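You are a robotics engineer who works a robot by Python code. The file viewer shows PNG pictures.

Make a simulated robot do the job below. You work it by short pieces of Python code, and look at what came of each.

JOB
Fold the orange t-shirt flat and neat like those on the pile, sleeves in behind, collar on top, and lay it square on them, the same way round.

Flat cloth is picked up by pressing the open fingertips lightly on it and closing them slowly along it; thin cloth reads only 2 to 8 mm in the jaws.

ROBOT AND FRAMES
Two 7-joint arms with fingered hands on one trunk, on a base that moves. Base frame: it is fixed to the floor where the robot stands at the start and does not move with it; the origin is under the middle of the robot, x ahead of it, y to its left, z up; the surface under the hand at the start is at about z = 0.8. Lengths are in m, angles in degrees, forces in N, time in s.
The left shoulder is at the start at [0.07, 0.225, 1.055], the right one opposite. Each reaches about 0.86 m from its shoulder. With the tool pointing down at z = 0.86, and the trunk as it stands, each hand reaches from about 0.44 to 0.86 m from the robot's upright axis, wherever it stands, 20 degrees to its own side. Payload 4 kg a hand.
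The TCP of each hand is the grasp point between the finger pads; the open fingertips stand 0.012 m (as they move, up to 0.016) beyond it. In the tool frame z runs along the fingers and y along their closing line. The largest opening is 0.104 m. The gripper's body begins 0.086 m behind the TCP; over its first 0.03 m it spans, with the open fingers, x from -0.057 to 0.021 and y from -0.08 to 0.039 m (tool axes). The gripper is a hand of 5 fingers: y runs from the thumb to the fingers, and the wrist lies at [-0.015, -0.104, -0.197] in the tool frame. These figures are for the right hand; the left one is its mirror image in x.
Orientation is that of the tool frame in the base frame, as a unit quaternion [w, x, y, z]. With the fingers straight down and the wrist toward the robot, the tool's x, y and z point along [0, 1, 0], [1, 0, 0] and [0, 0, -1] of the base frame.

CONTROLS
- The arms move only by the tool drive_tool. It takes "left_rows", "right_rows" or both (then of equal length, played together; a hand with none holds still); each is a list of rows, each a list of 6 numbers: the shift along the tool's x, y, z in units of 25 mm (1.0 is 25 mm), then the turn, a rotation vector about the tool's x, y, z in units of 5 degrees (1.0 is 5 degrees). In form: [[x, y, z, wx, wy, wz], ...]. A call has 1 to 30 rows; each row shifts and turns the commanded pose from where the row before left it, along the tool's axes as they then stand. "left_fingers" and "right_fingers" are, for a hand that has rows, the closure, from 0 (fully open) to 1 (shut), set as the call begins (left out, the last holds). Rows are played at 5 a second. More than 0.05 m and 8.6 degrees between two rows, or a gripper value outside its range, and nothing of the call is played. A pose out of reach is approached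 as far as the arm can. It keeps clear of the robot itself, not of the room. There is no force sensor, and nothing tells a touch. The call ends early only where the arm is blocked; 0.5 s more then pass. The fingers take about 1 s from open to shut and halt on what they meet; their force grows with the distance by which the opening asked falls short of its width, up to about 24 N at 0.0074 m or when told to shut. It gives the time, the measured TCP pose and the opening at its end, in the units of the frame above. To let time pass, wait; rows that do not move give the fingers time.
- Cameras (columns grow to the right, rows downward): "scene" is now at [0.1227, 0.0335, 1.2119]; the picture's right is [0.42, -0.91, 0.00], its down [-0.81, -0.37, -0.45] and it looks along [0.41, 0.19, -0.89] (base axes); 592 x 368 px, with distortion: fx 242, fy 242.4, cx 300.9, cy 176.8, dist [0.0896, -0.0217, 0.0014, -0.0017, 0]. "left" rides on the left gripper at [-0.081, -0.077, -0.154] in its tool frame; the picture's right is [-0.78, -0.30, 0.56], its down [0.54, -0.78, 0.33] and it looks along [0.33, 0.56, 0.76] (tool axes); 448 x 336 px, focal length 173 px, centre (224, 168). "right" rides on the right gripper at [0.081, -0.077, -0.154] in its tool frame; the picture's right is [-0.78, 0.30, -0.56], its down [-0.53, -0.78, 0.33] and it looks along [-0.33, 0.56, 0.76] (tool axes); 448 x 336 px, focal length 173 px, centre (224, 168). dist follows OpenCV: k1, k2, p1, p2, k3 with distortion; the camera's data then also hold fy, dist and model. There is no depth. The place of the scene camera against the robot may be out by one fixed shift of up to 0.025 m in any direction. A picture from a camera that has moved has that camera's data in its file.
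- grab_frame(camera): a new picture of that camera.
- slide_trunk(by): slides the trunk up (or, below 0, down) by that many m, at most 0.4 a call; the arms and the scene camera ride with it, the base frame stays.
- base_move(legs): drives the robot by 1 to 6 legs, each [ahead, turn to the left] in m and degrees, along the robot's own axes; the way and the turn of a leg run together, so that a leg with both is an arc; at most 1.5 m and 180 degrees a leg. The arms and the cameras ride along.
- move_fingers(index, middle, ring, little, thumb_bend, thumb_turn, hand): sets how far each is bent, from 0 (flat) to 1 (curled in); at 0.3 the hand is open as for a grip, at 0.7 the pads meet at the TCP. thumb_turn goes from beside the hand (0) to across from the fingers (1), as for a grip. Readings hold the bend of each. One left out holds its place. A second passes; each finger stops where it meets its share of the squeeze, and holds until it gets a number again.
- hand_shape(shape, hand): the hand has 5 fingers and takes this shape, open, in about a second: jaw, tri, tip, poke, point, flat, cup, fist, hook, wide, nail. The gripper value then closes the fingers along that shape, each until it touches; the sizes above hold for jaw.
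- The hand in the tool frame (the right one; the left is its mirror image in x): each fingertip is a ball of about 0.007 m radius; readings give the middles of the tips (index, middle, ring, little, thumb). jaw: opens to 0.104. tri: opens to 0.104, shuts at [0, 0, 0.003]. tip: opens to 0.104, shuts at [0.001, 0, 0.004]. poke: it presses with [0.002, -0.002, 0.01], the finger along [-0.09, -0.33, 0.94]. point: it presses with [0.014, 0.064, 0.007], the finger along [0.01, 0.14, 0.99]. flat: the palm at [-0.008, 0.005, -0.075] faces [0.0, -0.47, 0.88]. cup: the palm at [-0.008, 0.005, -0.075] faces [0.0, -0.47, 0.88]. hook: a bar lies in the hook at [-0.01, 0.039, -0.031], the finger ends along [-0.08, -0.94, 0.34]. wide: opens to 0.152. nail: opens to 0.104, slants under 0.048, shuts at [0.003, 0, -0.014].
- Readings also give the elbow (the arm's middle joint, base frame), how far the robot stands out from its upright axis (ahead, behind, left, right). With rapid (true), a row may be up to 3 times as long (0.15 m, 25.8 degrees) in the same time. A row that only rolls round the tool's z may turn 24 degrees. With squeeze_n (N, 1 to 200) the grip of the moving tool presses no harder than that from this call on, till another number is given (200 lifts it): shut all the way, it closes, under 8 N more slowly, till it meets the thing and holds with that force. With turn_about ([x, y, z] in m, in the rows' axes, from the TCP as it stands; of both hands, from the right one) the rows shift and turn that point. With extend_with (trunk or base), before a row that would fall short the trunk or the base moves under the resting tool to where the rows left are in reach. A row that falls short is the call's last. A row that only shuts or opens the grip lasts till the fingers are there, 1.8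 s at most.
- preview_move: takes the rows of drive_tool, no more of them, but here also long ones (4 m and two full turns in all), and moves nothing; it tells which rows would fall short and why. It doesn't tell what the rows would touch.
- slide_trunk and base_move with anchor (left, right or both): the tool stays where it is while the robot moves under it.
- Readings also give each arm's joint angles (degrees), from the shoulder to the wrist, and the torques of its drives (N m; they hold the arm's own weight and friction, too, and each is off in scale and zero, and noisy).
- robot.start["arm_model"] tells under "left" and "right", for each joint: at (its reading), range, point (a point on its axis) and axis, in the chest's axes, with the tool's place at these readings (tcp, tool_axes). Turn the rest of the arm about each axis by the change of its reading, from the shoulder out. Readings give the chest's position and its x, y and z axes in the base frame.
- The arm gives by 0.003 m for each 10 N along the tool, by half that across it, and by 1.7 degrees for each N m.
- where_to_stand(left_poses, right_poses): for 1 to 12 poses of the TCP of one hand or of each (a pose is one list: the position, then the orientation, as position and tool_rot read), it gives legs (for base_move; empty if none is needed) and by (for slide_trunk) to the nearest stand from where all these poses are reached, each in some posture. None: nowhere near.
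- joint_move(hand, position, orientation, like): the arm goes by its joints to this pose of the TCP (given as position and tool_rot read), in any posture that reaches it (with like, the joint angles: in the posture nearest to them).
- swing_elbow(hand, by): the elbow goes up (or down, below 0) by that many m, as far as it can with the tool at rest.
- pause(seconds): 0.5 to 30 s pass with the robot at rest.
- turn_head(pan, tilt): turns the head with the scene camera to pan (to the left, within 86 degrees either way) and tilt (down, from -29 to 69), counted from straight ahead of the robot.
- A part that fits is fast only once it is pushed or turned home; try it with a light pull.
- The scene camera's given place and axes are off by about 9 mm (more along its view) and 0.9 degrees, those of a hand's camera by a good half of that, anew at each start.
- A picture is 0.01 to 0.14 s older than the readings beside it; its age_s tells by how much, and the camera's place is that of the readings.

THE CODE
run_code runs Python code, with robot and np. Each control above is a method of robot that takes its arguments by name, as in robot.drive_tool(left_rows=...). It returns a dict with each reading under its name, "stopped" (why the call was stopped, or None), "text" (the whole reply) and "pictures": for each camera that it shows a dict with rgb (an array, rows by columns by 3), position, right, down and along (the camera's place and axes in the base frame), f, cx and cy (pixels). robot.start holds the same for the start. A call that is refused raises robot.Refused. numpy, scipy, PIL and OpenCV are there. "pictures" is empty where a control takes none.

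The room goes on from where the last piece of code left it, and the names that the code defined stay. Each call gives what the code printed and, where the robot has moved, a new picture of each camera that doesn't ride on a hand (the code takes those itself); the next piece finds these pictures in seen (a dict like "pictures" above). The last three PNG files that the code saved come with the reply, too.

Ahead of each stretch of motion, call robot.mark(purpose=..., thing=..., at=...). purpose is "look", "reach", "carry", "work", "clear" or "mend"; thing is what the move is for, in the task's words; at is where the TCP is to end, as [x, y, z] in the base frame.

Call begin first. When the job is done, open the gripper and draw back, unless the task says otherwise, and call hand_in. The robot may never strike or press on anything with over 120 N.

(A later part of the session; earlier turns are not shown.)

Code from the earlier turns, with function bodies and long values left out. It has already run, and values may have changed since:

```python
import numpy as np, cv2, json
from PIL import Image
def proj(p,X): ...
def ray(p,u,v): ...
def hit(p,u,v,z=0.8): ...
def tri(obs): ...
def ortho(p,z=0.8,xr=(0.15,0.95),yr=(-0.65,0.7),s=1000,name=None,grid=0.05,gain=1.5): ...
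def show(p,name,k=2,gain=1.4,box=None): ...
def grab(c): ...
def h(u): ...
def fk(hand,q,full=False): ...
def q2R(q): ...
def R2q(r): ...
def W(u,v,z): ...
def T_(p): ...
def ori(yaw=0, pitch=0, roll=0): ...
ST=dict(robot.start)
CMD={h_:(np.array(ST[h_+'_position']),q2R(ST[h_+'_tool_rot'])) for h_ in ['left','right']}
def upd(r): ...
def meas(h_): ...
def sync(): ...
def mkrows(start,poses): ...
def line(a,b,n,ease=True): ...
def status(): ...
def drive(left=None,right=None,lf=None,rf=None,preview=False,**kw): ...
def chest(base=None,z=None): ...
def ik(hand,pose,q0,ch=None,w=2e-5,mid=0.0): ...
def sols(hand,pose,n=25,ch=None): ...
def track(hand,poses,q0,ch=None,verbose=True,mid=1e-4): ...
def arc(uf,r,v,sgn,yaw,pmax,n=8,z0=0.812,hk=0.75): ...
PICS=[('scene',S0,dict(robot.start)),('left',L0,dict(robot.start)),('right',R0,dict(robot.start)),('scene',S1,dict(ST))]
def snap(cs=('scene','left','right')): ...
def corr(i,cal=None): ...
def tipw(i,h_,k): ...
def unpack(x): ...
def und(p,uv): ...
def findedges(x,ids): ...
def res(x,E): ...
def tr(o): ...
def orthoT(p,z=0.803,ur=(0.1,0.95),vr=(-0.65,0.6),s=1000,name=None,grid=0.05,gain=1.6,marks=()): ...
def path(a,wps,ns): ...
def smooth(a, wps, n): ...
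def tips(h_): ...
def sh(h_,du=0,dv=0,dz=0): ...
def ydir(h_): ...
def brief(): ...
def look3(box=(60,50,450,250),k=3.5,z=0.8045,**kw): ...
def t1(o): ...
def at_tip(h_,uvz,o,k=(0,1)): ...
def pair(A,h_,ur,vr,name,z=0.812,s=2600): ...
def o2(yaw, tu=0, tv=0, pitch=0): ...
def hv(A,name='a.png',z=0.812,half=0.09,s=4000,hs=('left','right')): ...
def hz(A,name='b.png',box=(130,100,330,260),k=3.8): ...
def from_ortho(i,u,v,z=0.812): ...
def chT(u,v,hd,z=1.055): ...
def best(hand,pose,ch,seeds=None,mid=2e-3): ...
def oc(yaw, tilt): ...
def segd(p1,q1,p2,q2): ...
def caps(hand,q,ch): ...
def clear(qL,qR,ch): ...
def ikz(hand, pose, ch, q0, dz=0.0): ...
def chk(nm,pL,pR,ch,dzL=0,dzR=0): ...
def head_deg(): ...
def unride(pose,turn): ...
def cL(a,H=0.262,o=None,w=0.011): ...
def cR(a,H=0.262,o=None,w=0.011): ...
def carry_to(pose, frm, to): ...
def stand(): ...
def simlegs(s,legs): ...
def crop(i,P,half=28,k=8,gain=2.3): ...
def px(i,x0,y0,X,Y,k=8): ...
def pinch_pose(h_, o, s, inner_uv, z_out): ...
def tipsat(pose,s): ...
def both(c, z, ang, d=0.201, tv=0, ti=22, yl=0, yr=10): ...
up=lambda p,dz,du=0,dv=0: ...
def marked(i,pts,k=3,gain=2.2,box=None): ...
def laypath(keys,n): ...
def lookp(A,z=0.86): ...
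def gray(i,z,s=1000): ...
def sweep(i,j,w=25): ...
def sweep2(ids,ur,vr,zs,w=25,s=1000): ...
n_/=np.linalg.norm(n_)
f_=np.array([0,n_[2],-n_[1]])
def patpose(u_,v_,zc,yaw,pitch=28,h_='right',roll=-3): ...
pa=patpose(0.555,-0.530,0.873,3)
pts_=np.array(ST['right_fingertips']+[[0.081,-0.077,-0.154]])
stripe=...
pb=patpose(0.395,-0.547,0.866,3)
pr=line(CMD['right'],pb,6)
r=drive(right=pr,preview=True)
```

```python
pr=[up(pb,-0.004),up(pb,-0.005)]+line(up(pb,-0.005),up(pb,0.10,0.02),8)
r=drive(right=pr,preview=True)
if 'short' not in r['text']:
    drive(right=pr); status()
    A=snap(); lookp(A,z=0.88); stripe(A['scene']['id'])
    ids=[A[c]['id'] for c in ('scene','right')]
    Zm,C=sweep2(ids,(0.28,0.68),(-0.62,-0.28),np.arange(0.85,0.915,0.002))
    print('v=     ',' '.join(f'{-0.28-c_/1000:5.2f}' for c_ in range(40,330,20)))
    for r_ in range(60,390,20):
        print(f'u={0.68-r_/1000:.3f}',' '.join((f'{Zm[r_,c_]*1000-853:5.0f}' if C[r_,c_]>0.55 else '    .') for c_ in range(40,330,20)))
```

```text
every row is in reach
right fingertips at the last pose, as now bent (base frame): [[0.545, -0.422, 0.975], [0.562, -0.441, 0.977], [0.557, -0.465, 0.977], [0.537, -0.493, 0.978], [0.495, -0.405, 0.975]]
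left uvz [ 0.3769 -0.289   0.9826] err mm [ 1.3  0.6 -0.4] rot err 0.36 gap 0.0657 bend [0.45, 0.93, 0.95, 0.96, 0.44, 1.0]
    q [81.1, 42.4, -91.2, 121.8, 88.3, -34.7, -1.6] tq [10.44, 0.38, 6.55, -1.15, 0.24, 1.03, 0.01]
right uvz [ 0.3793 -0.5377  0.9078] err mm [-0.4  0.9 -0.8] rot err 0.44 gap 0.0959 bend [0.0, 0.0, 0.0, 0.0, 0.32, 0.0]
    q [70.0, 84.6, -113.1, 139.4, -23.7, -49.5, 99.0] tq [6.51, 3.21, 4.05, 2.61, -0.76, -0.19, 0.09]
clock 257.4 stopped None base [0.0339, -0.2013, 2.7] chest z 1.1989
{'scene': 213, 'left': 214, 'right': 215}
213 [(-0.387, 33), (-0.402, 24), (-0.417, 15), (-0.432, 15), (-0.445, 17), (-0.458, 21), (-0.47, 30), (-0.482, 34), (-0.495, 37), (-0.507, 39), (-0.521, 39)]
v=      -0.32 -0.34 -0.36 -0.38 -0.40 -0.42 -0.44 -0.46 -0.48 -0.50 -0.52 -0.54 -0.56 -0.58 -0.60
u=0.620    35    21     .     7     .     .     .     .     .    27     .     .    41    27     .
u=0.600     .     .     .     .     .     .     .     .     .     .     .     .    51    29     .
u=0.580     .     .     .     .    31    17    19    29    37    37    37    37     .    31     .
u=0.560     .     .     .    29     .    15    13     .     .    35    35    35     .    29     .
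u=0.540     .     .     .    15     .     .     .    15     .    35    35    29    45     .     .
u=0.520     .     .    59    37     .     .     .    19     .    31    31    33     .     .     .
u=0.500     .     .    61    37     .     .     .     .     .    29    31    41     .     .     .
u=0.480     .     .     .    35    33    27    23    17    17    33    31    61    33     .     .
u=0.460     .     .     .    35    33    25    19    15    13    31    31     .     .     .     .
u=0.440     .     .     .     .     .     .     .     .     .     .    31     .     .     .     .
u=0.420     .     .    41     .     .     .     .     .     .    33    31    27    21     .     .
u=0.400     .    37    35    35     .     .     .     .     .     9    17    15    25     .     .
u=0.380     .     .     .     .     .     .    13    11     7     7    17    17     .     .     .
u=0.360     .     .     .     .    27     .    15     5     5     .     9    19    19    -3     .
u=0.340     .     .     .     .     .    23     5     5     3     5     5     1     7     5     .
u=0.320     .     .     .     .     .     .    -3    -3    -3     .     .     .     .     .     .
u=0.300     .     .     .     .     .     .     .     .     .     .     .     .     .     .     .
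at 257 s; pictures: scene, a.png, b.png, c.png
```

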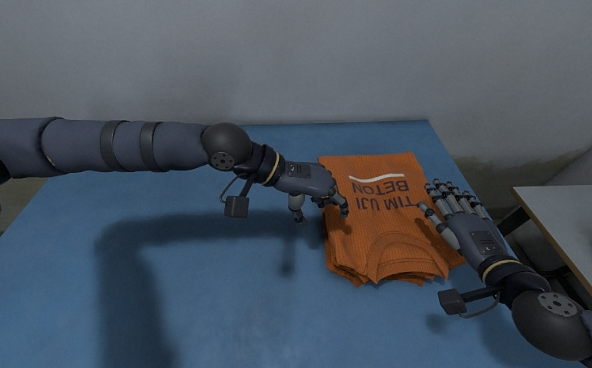

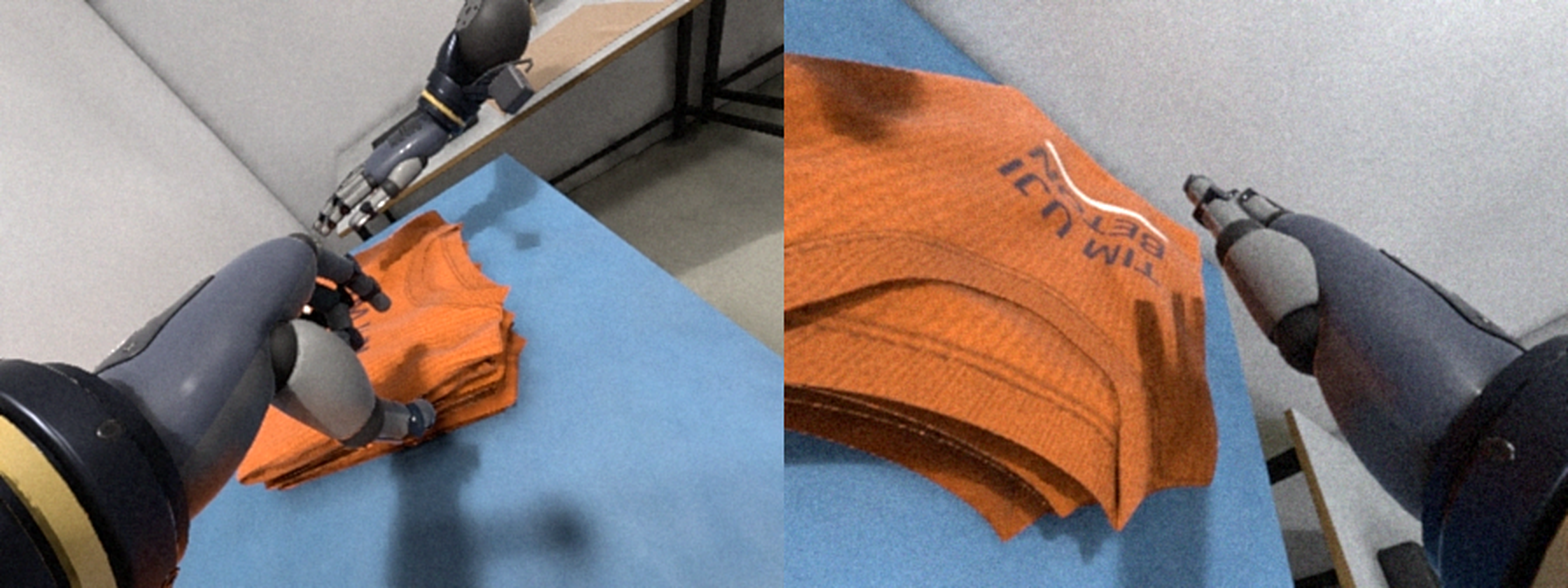

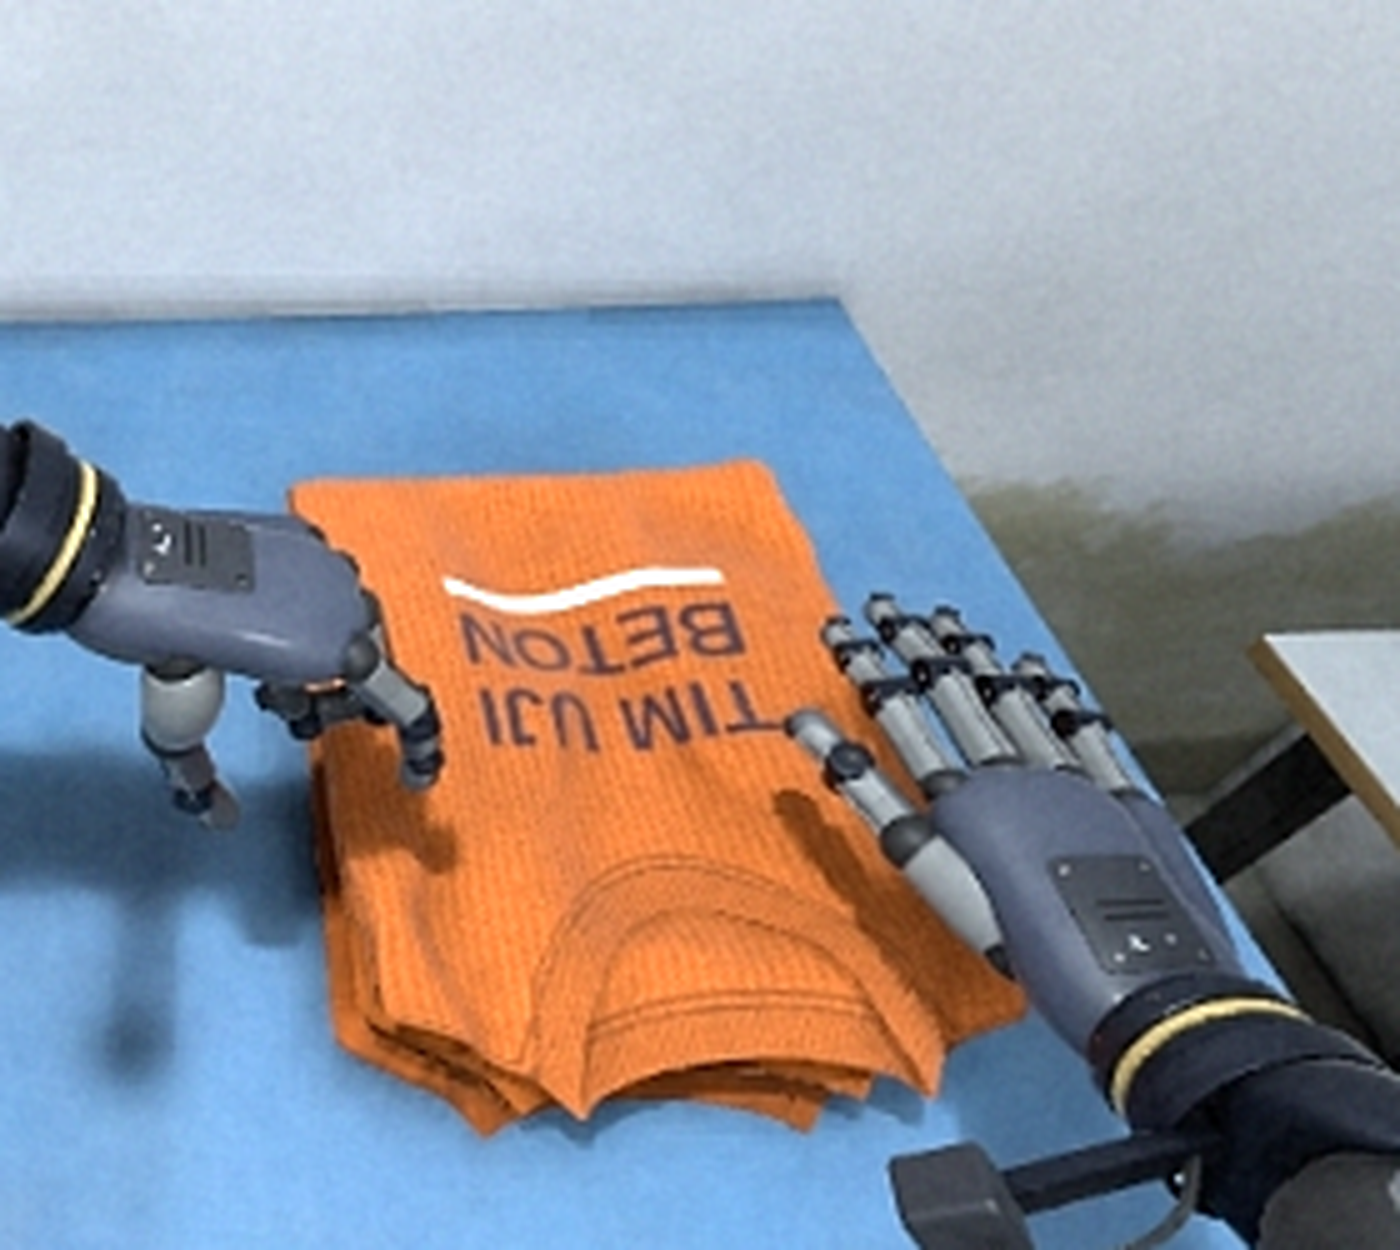

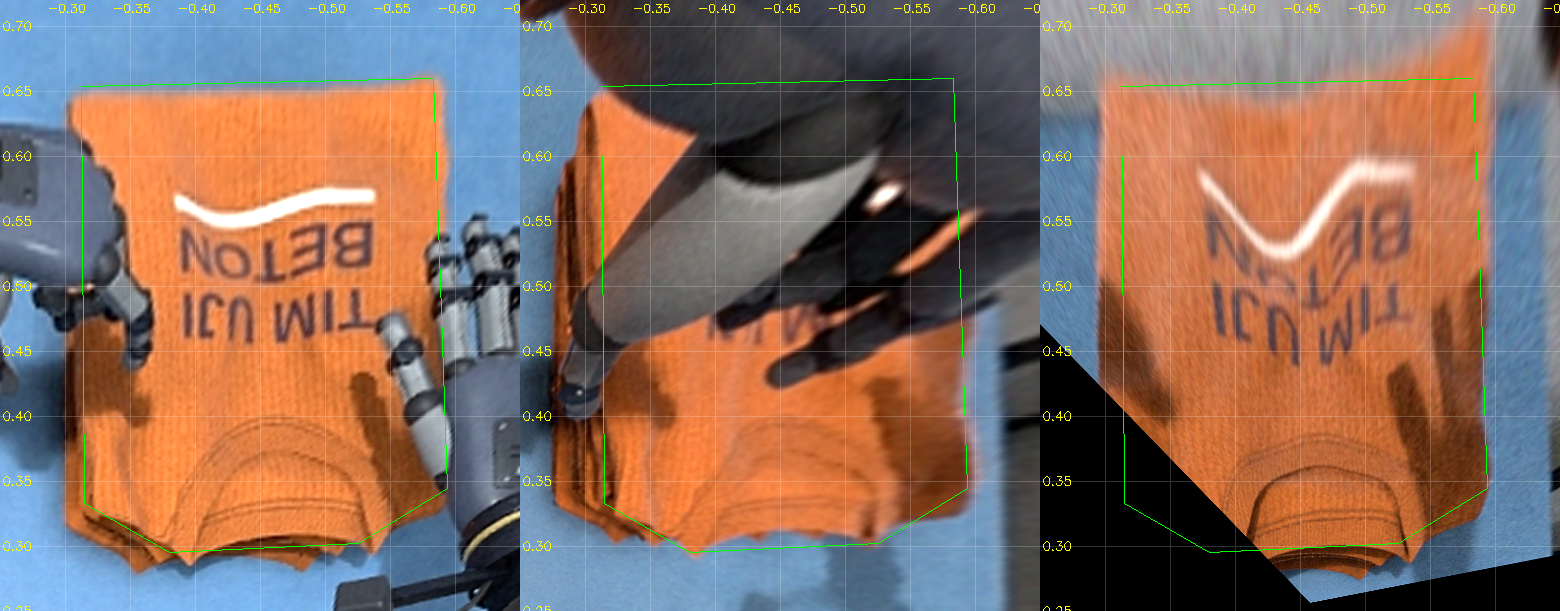

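```python
pc=patpose(0.555,-0.368,0.865,5); pd=patpose(0.42,-0.368,0.865,5)
restL=(W(0.36,0.0,1.02),o2(-55,0,-5))
pr=smooth(CMD['right'],[up(pc,0.085,-0.05,-0.07),up(pc,0.05)],13)+line(up(pc,0.05),pc,5)+[pc]
pl=line(CMD['left'],restL,11); pl+=[restL]*(len(pr)-len(pl))
print([round(clear(ik('left',a,ST['left_joint angles'])[0],ik('right',b,ST['right_joint angles'])[0],chest()),3) for a,b in list(zip(pl,pr))[::3]])
r=drive(left=pl,right=pr,preview=True)
if 'short' not in r['text']:
    robot.mark(purpose='work',thing='pat the folded orange t-shirt flat',at=pc[0].tolist())
    drive(left=pl,right=pr,lf=0.0); brief()
    e=(T_(meas('right')[0])-T_(CMD['right'][0]))[2]
    if e<0.008 and not ST['stopped']:
        pr=smooth(pc,[up(pc,0.035),up(pd,0.055,0.06),up(pd,0.035)],11)+line(up(pd,0.035),pd,4)+[pd]
        r=drive(right=pr,preview=True)
        if 'short' not in r['text']:
            robot.mark(purpose='work',thing='pat the folded orange t-shirt flat',at=pd[0].tolist())
            drive(right=pr); brief()
    A=snap(); lookp(A,z=0.88)
```

```text
[np.float64(0.165), np.float64(0.184), np.float64(0.221), np.float64(0.251), np.float64(0.239), np.float64(0.248), np.float64(0.254)]
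every row is in reach
left fingertips at the last pose, as now bent (base frame): [[0.382, 0.045, 1.018], [0.357, 0.085, 1.066], [0.366, 0.099, 1.072], [0.373, 0.108, 1.079], [0.325, 0.098, 1.014]]
right fingertips at the last pose, as now bent (base frame): [[0.647, -0.218, 0.873], [0.663, -0.238, 0.875], [0.66, -0.261, 0.876], [0.64, -0.289, 0.877], [0.595, -0.202, 0.873]]
left err [ 0.9  0.5 -0.7] gap 0.1035 tips z [1.021  1.066  1.072  1.0789 1.0126] y [ 0.0581 -0.0035 -0.0068 -0.0072 -0.0595] tq [2.05, 0.35, 4.84, -2.26]
right err [-0.1  1.   2.5] gap 0.0 tips z [0.8765 0.8765 0.8779 0.8792 0.8764] y [0.0959 0.1056 0.0977 0.0751 0.0563] tq [11.99, 1.81, 2.42, 1.72]
every row is in reach
right fingertips at the last pose, as now bent (base frame): [[0.514, -0.245, 0.874], [0.53, -0.264, 0.875], [0.527, -0.288, 0.876], [0.508, -0.316, 0.877], [0.463, -0.229, 0.874]]
left err [ 1.3  0.5 -0.9] gap 0.1035 tips z [1.0208 1.0658 1.0718 1.0787 1.0124] y [ 0.0581 -0.0035 -0.0068 -0.0072 -0.0595] tq [2.01, -0.01, 5.01, -2.3]
right err [-0.4  1.   1.8] gap 0.0 tips z [0.8764 0.8779 0.8776 0.8787 0.8758] y [0.0968 0.1073 0.0977 0.0751 0.0563] tq [9.21, 2.9, 1.5, 2.92]
{'scene': 216, 'left': 217, 'right': 218}
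at 265 s; pictures: scene, a.png, b.png, c.png
```

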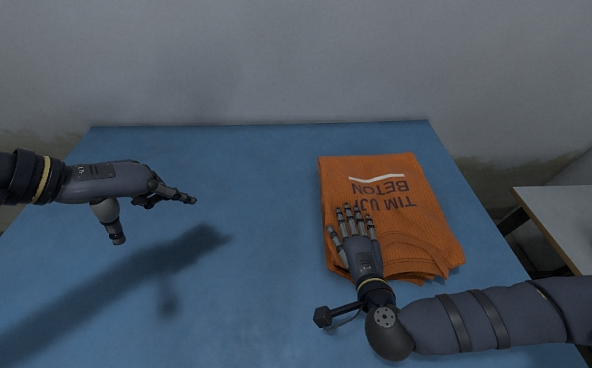

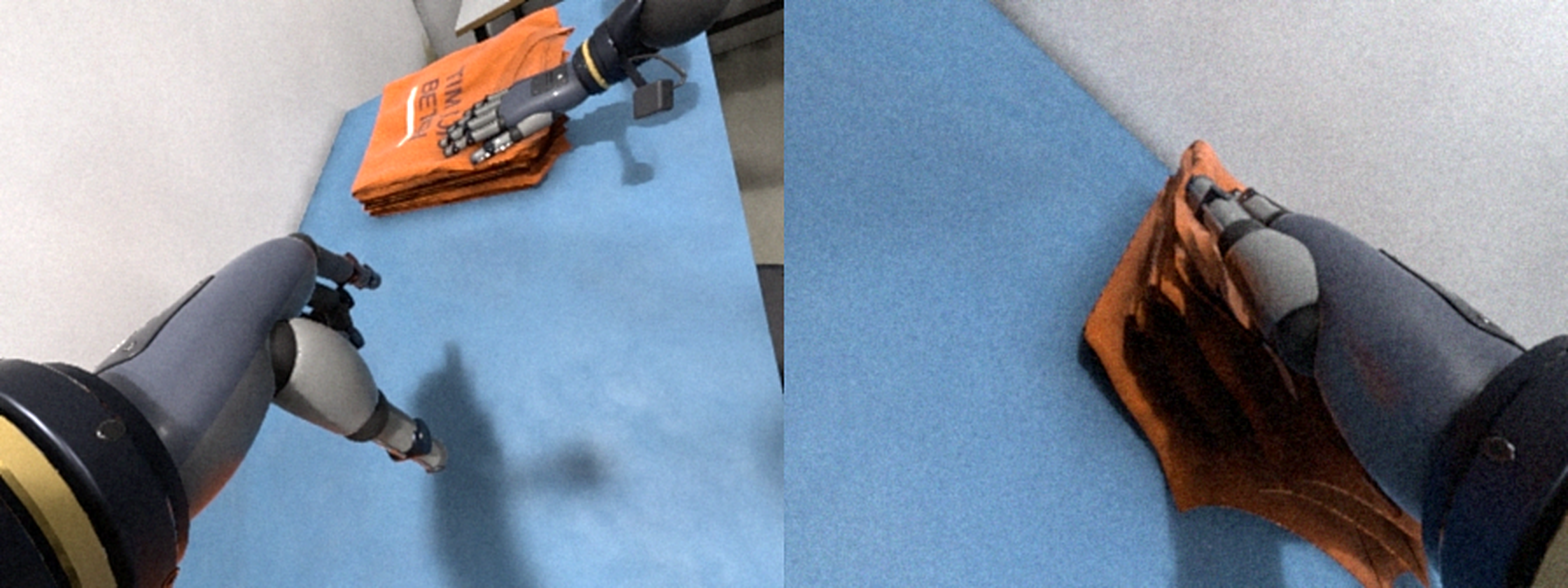

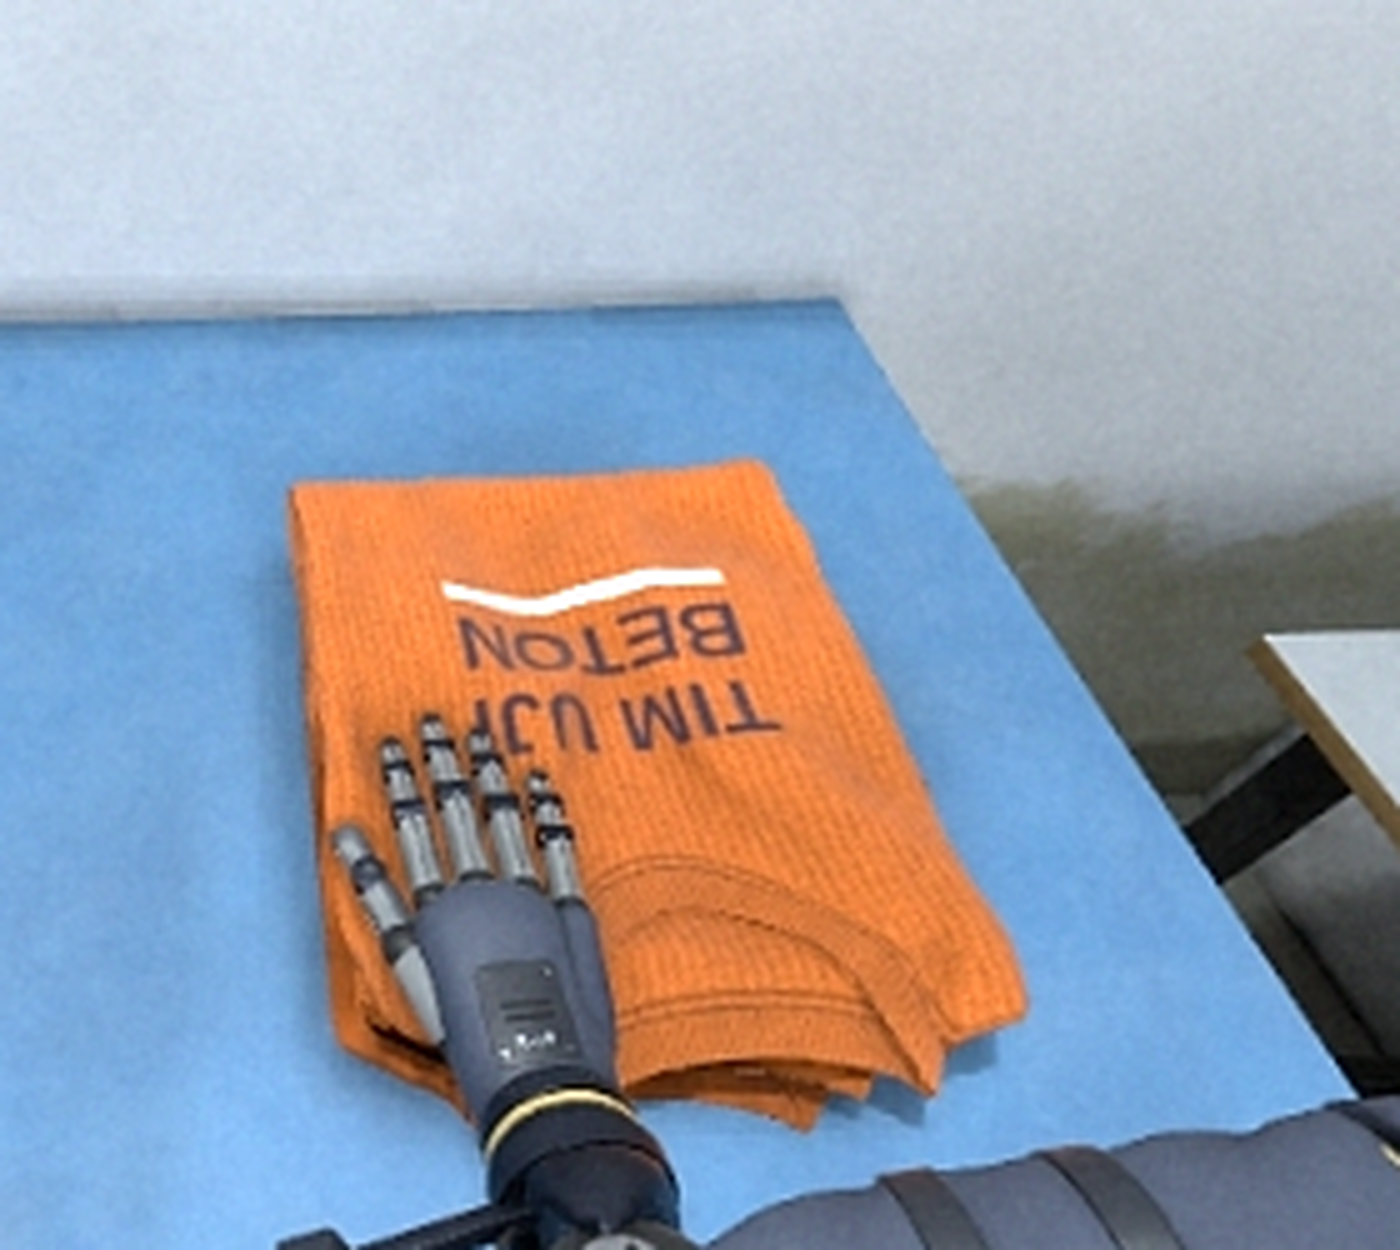

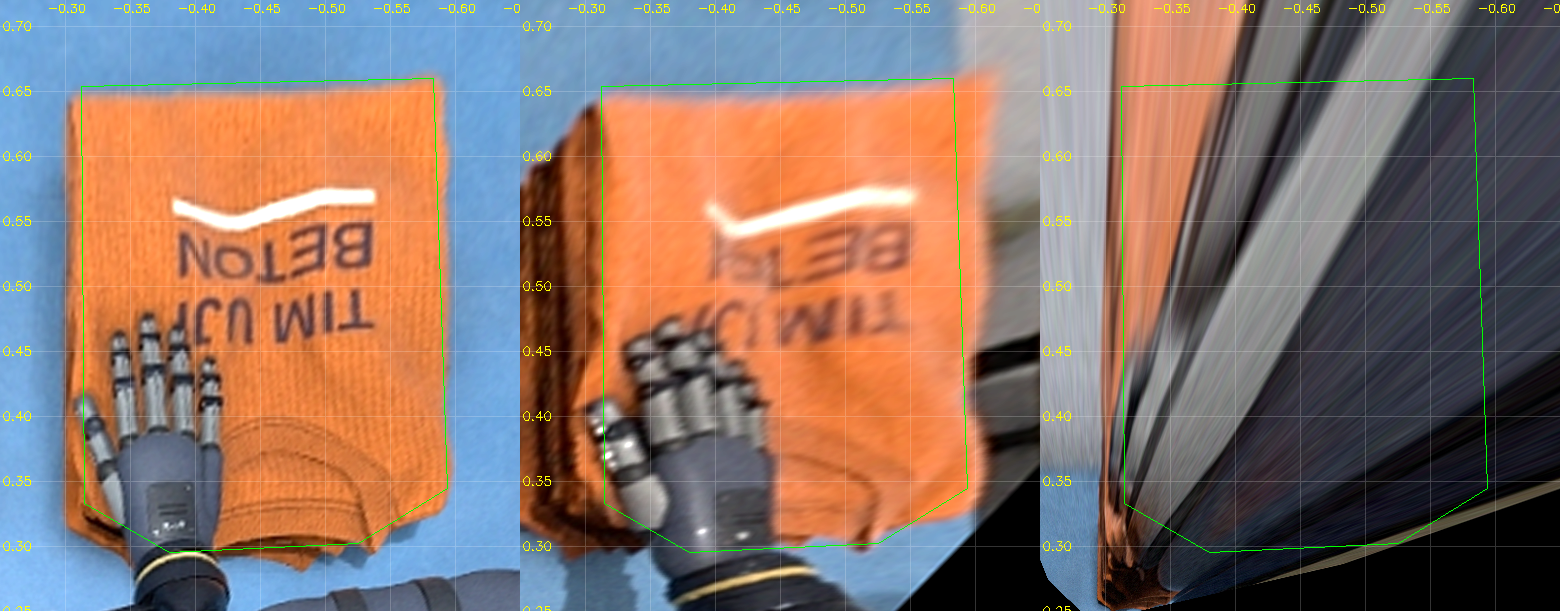

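```python
restR=(W(0.42,-0.66,1.05),ori(5,18,0))
pr=smooth(pd,[up(pd,0.05),(W(0.40,-0.45,0.955),ori(5,24,-2)),restR],18)
r=drive(right=pr,preview=True)
if 'short' not in r['text']:
    robot.mark(purpose='clear',thing='folded orange t-shirt on the pile',at=restR[0].tolist())
    drive(right=pr,rf=0.0); status(); print(T_(np.array(ST['right_elbow'])))
    A=snap(); lookp(A,z=0.878); stripe(A['scene']['id'])
    ids=[A[c]['id'] for c in ('scene','right')]
    Zm,C=sweep2(ids,(0.28,0.68),(-0.62,-0.28),np.arange(0.85,0.915,0.002))
    print('v=     ',' '.join(f'{-0.28-c_/1000:5.2f}' for c_ in range(40,330,20)))
    for r_ in range(60,390,20):
        print(f'u={0.68-r_/1000:.3f}',' '.join((f'{Zm[r_,c_]*1000-853:5.0f}' if C[r_,c_]>0.6 else '    .') for c_ in range(40,330,20)))
```

```text
right hand would fall short: row 7, 8, 9, 10, 11, 12 (row 7: joint 4 at its end (1 is at the shoulder); short by 0.025 m and 1.0 degrees; another posture of the arm reaches the last pose; with extend_with the robot looks for a place from which the rows are in reach)
right fingertips at the last pose, as now bent (base frame): [[0.618, -0.53, 1.104], [0.635, -0.548, 1.102], [0.632, -0.572, 1.103], [0.613, -0.6, 1.107], [0.567, -0.515, 1.112]]
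at 265 s; pictures: scene
```

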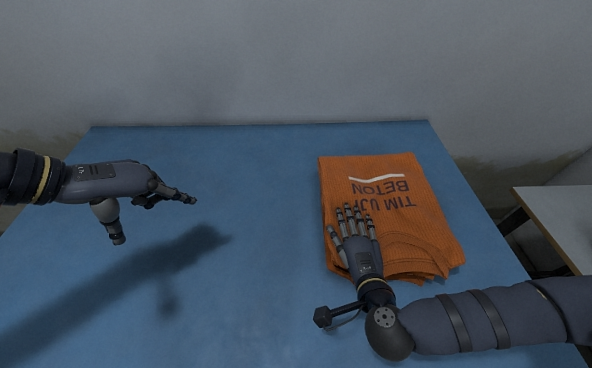

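```python
restR=(W(0.46,-0.68,1.02),ori(5,14,0))
pr=smooth(pd,[up(pd,0.05,0.005),(W(0.435,-0.46,0.925),ori(5,22,-2)),restR],18)
r=drive(right=pr,preview=True)
if 'short' not in r['text']:
    robot.mark(purpose='clear',thing='folded orange t-shirt on the pile',at=restR[0].tolist())
    drive(right=pr,rf=0.0); status(); print(T_(np.array(ST['right_elbow'])))
    A=snap(); lookp(A,z=0.878); stripe(A['scene']['id'])
    ids=[A[c]['id'] for c in ('scene','right')]
    Zm,C=sweep2(ids,(0.28,0.68),(-0.62,-0.28),np.arange(0.85,0.915,0.002))
    print('v=     ',' '.join(f'{-0.28-c_/1000:5.2f}' for c_ in range(40,330,20)))
    for r_ in range(60,390,20):
        print(f'u={0.68-r_/1000:.3f}',' '.join((f'{Zm[r_,c_]*1000-853:5.0f}' if C[r_,c_]>0.6 else '    .') for c_ in range(40,330,20)))
```

```text
every row is in reach
right fingertips at the last pose, as now bent (base frame): [[0.665, -0.541, 1.068], [0.681, -0.559, 1.066], [0.678, -0.583, 1.067], [0.66, -0.611, 1.073], [0.614, -0.525, 1.08]]
left uvz [0.3614 0.0003 1.0192] err mm [ 1.4  0.3 -0.8] rot err 0.34 gap 0.1035 bend [0.3, 0.93, 0.95, 0.96, 0.3, 0.97]
    q [88.4, 101.1, -86.6, 142.6, 99.1, -50.0, -6.8] tq [2.06, 0.13, 4.78, -2.28, 0.28, 0.85, -0.03]
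right uvz [ 0.459  -0.6799  1.0202] err mm [-1.   0.1  0.2] rot err 0.42 gap 0.0959 bend [0.0, 0.01, 0.0, 0.0, 0.32, 0.0]
    q [101.3, 88.6, -104.1, 112.3, 75.6, -37.4, 17.3] tq [8.78, -1.97, 6.66, -0.89, -0.13, 1.03, 0.05]
clock 269.4 stopped None base [0.0339, -0.2013, 2.7] chest z 1.1996
[ 0.006605   -0.76818577  1.2       ]
{'scene': 219, 'left': 220, 'right': 221}
219 [(-0.387, 30), (-0.402, 23), (-0.418, 16), (-0.432, 16), (-0.445, 18), (-0.458, 22), (-0.47, 28), (-0.482, 34), (-0.495, 38), (-0.508, 38), (-0.522, 38)]
v=      -0.32 -0.34 -0.36 -0.38 -0.40 -0.42 -0.44 -0.46 -0.48 -0.50 -0.52 -0.54 -0.56 -0.58 -0.60
u=0.620    35    37     .    37    37     .     .    37    39    41    43     .    47     .     .
u=0.600    37     .     .     .     .     .     .     .     .    -1     .     .     .     .     .
u=0.580     .     .     .     .    27    17    15    21    23    37    37     .     .     .     .
u=0.560     .     .     .    37    37    31    13    17    25    -3    61     .     .     .     .
u=0.540     .     .     .    37    37    35     .    19     .     .     .     .     .     .     .
u=0.520     .     .     .     .     .     .    19    19     .    35     .    37     .     .     .
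u=0.500     .     .     .     .     .     .     .     .    19    35     .    37     .    33     .
u=0.480     .     .     .     .     .     .     .    17     .    33    35    37     .    33     .
u=0.460     .     .     .     .     .     .     .     .    17     .     3     .     .    31     .
u=0.440     .     .     .     .     .     .     .     .     .     .    45     .     .    25     .
u=0.420     .     .     .     .     .     .     .     .     .     .     .     .     .    23     .
u=0.400     .     .     .     .     .     .     .     .     .     .     .     .    13     .     .
u=0.380     .     .     .     .     .     .     .     .     .     .     .     .     .    31     .
u=0.360     .     .     .     .     .     .     .     .     .     .     .     .     .     .     .
u=0.340     .     .     .     .     .     .     .     .     .     .     .     .     .     .     .
u=0.320     .     .     .     .     .     .     .     .     .     .     .     .     .     .     .
u=0.300     .     .     .     .     .     .     .     .     .     .     .     .     .     .     .
at 269 s; pictures: scene, a.png, b.png, c.png
```

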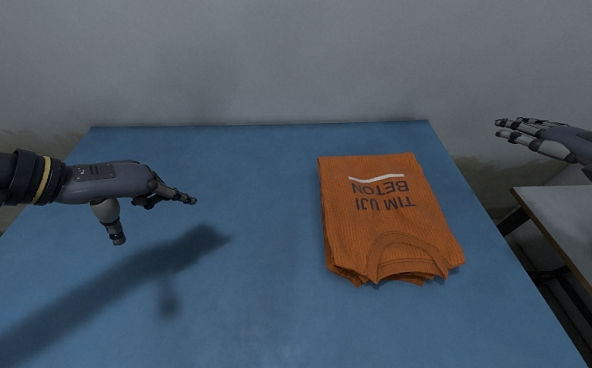

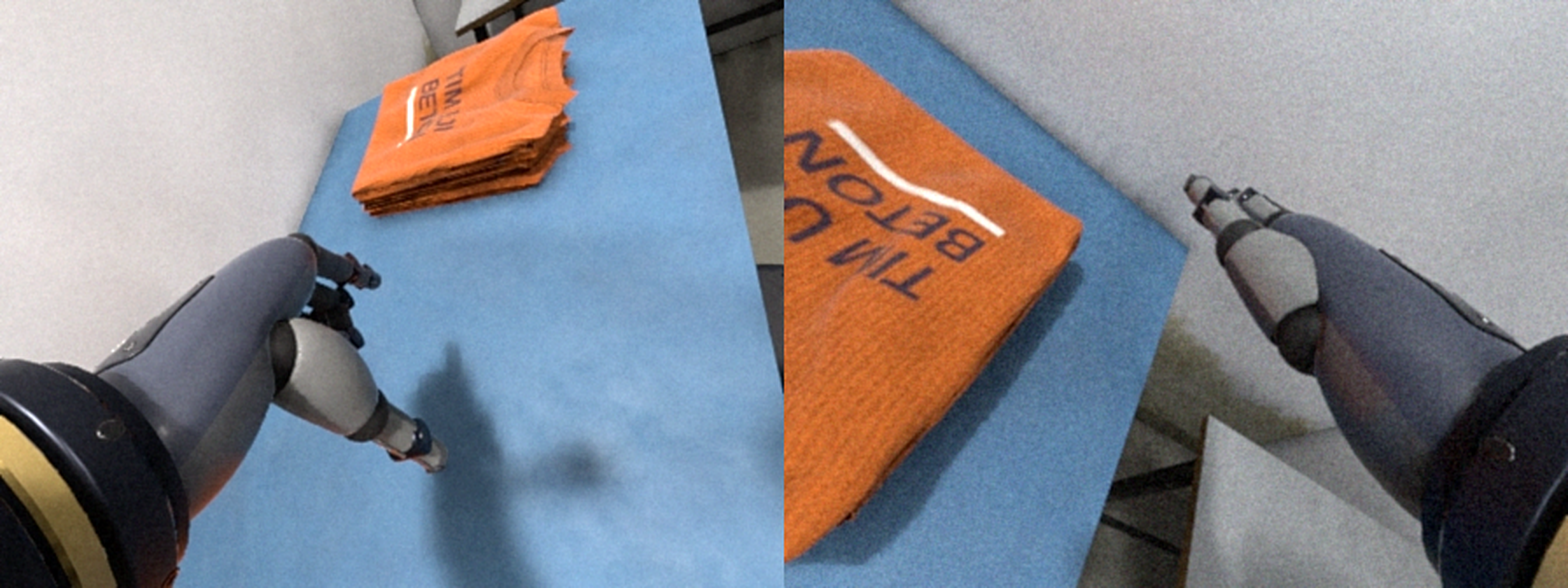

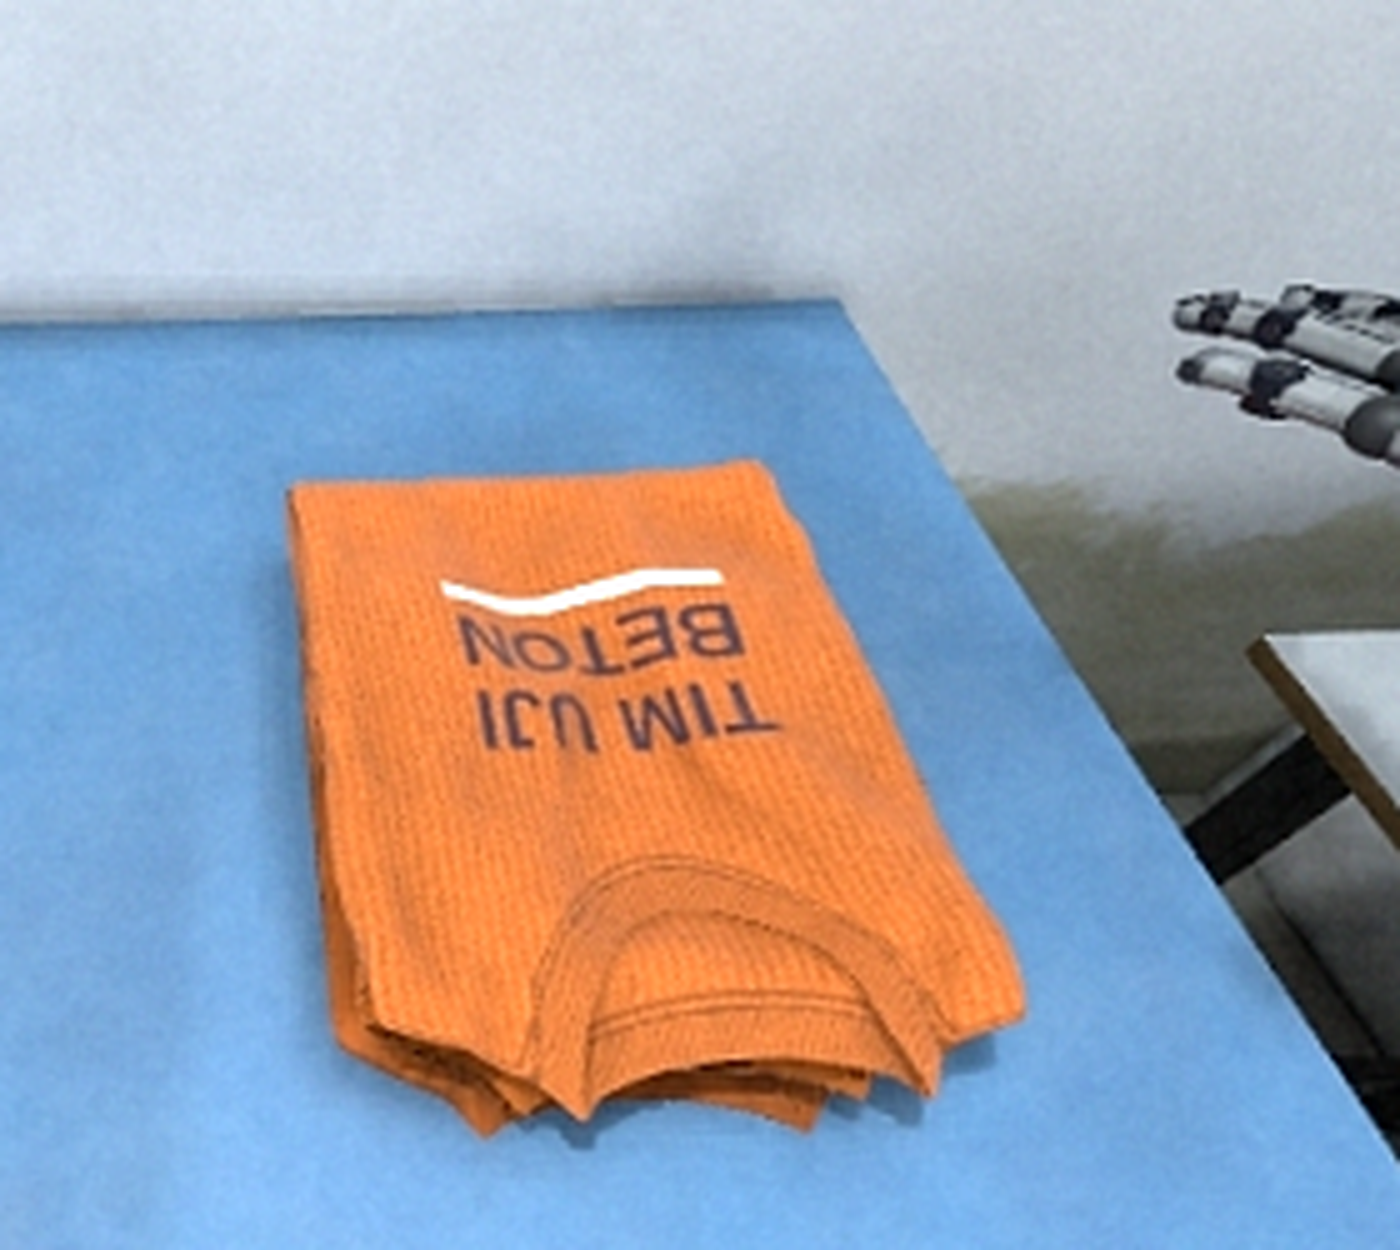

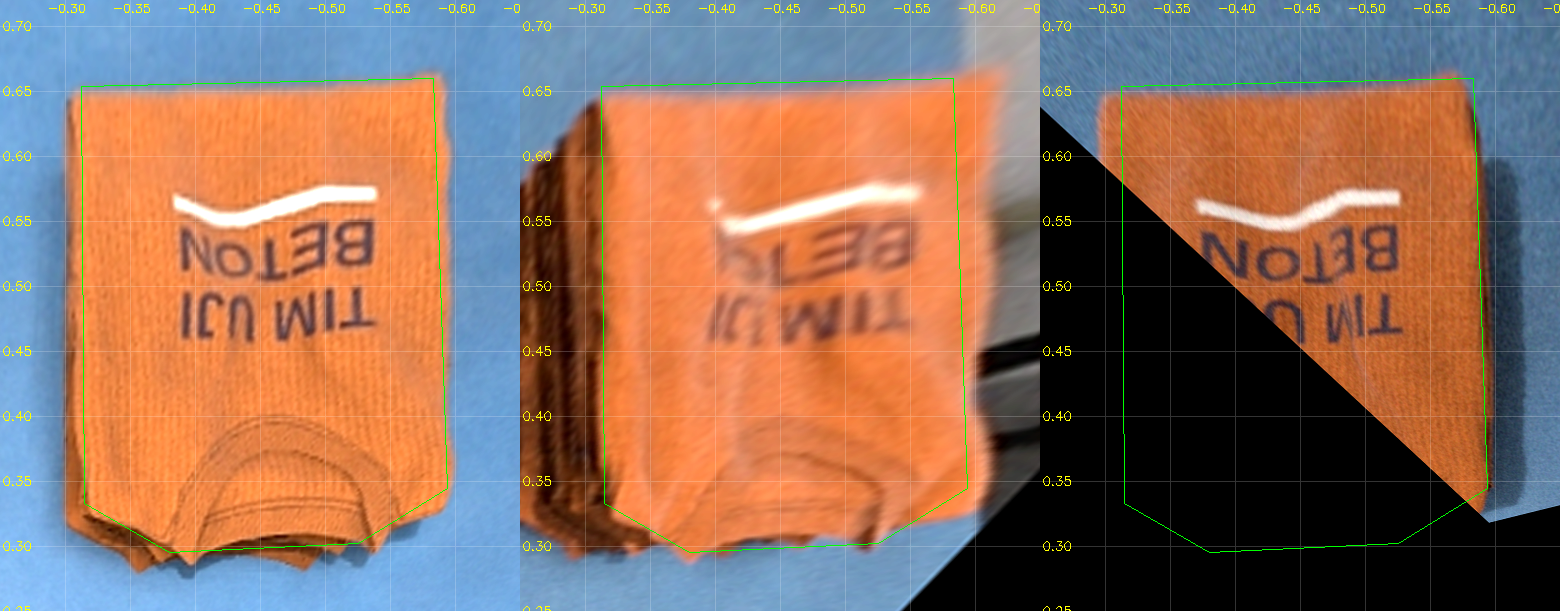

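```python
B=snap()
print('change since last picture',np.abs(B['scene']['rgb'].astype(float)-A['scene']['rgb'])[140:290,310:470].mean())
show(B['left'],'a.png',k=9,gain=2.0,box=(190,0,345,135))
ids=[B[c]['id'] for c in ('scene','left','right')]
Image.fromarray(np.hstack([crop(i,W(0.645,-0.575,0.89),half=24,k=10,gain=2.0) for i in ids])).save('b.png')
a=np.hstack([np.clip(PICS[i][1]['rgb'][140:300,305:480]*2.0,0,255).astype(np.uint8) for i in (183,ids[0])])
Image.fromarray(a).resize((a.shape[1]*4,a.shape[0]*4),Image.LANCZOS).save('c.png')
```

```text
{'scene': 222, 'left': 223, 'right': 224}
change since last picture 1.2219861111111112
at 269 s; pictures: a.png, b.png, c.png
```

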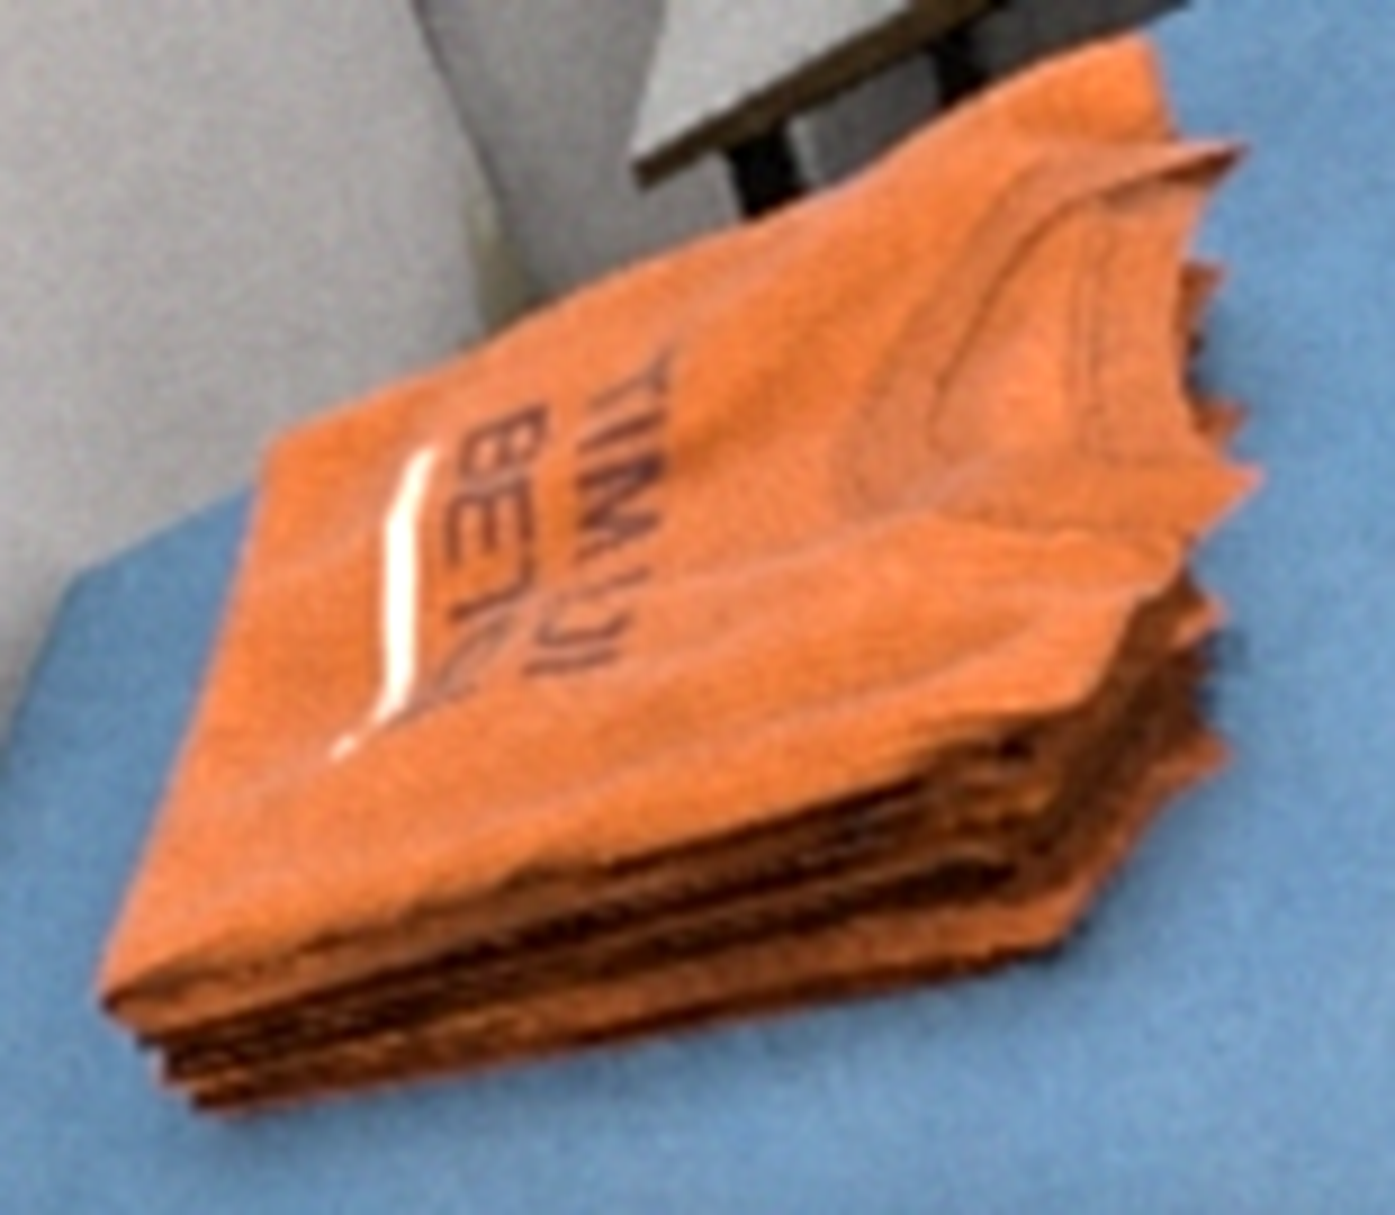

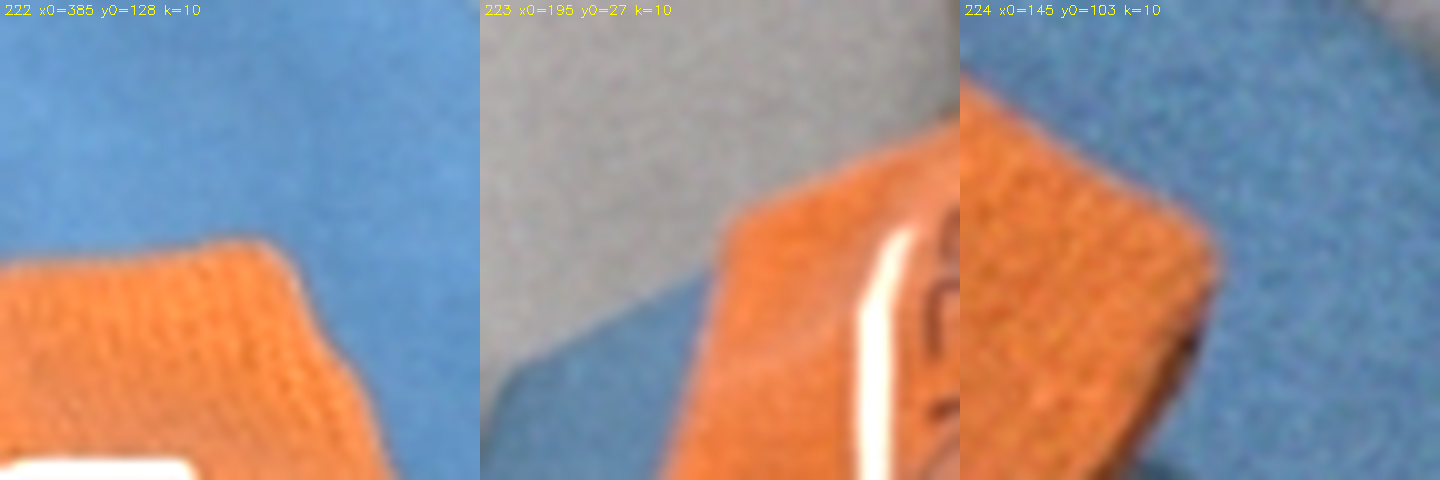

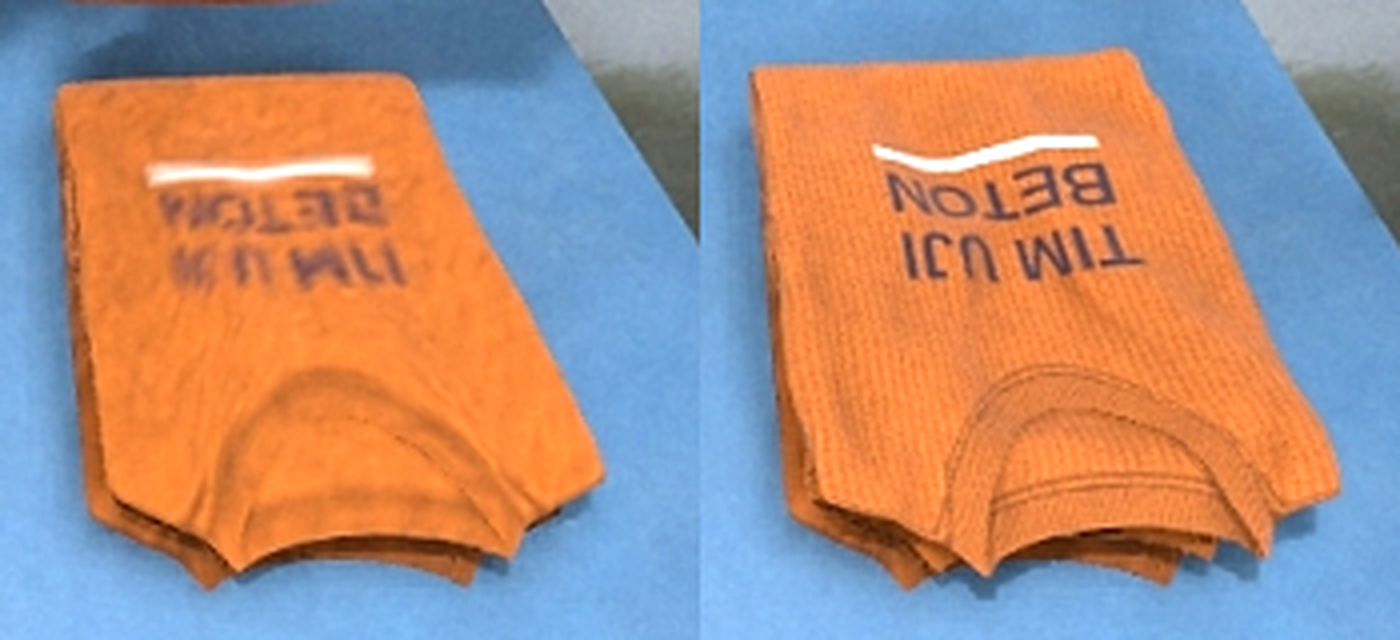

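```python
print('far R',t1([px(222,385,128,268,243,10),px(223,195,27,728-480,222,10),px(224,145,103,1210-960,235,10)]))
print('far L',t1([(222,305+(752-700)/4-.5,140+70/4-.5),(223,190+102/9-.5,990/9-.5)]))
print('R shoulder',t1([(222,305+(1338-700)/4-.5,140+495/4-.5),(223,190+1148/9-.5,34/9-.5)]))
print('L shoulder',t1([(222,305+(822-700)/4-.5,140+498/4-.5),(223,190+1082/9-.5,700/9-.5)]))
print(tips('left').round(2),tips('right').round(2))
```

```text
far R (array([ 0.6392, -0.5736,  0.8986]), array([0.0012, 0.0005, 0.0007]))
far L (array([ 0.6353, -0.3027,  0.8864]), array([0.0016, 0.0016]))
R shoulder (array([ 0.3233, -0.5838,  0.8847]), array([0.0005, 0.0005]))
L shoulder (array([ 0.3226, -0.318 ,  0.8812]), array([0.0013, 0.0013]))
[[ 0.39 -0.05  1.02]
 [ 0.37  0.01  1.07]
 [ 0.38  0.02  1.07]
 [ 0.39  0.03  1.08]
 [ 0.33  0.05  1.01]] [[ 0.54 -0.66  1.07]
 [ 0.56 -0.68  1.06]
 [ 0.55 -0.71  1.07]
 [ 0.53 -0.73  1.07]
 [ 0.5  -0.64  1.08]]
at 269 s; pictures: none, as the robot has not moved
```

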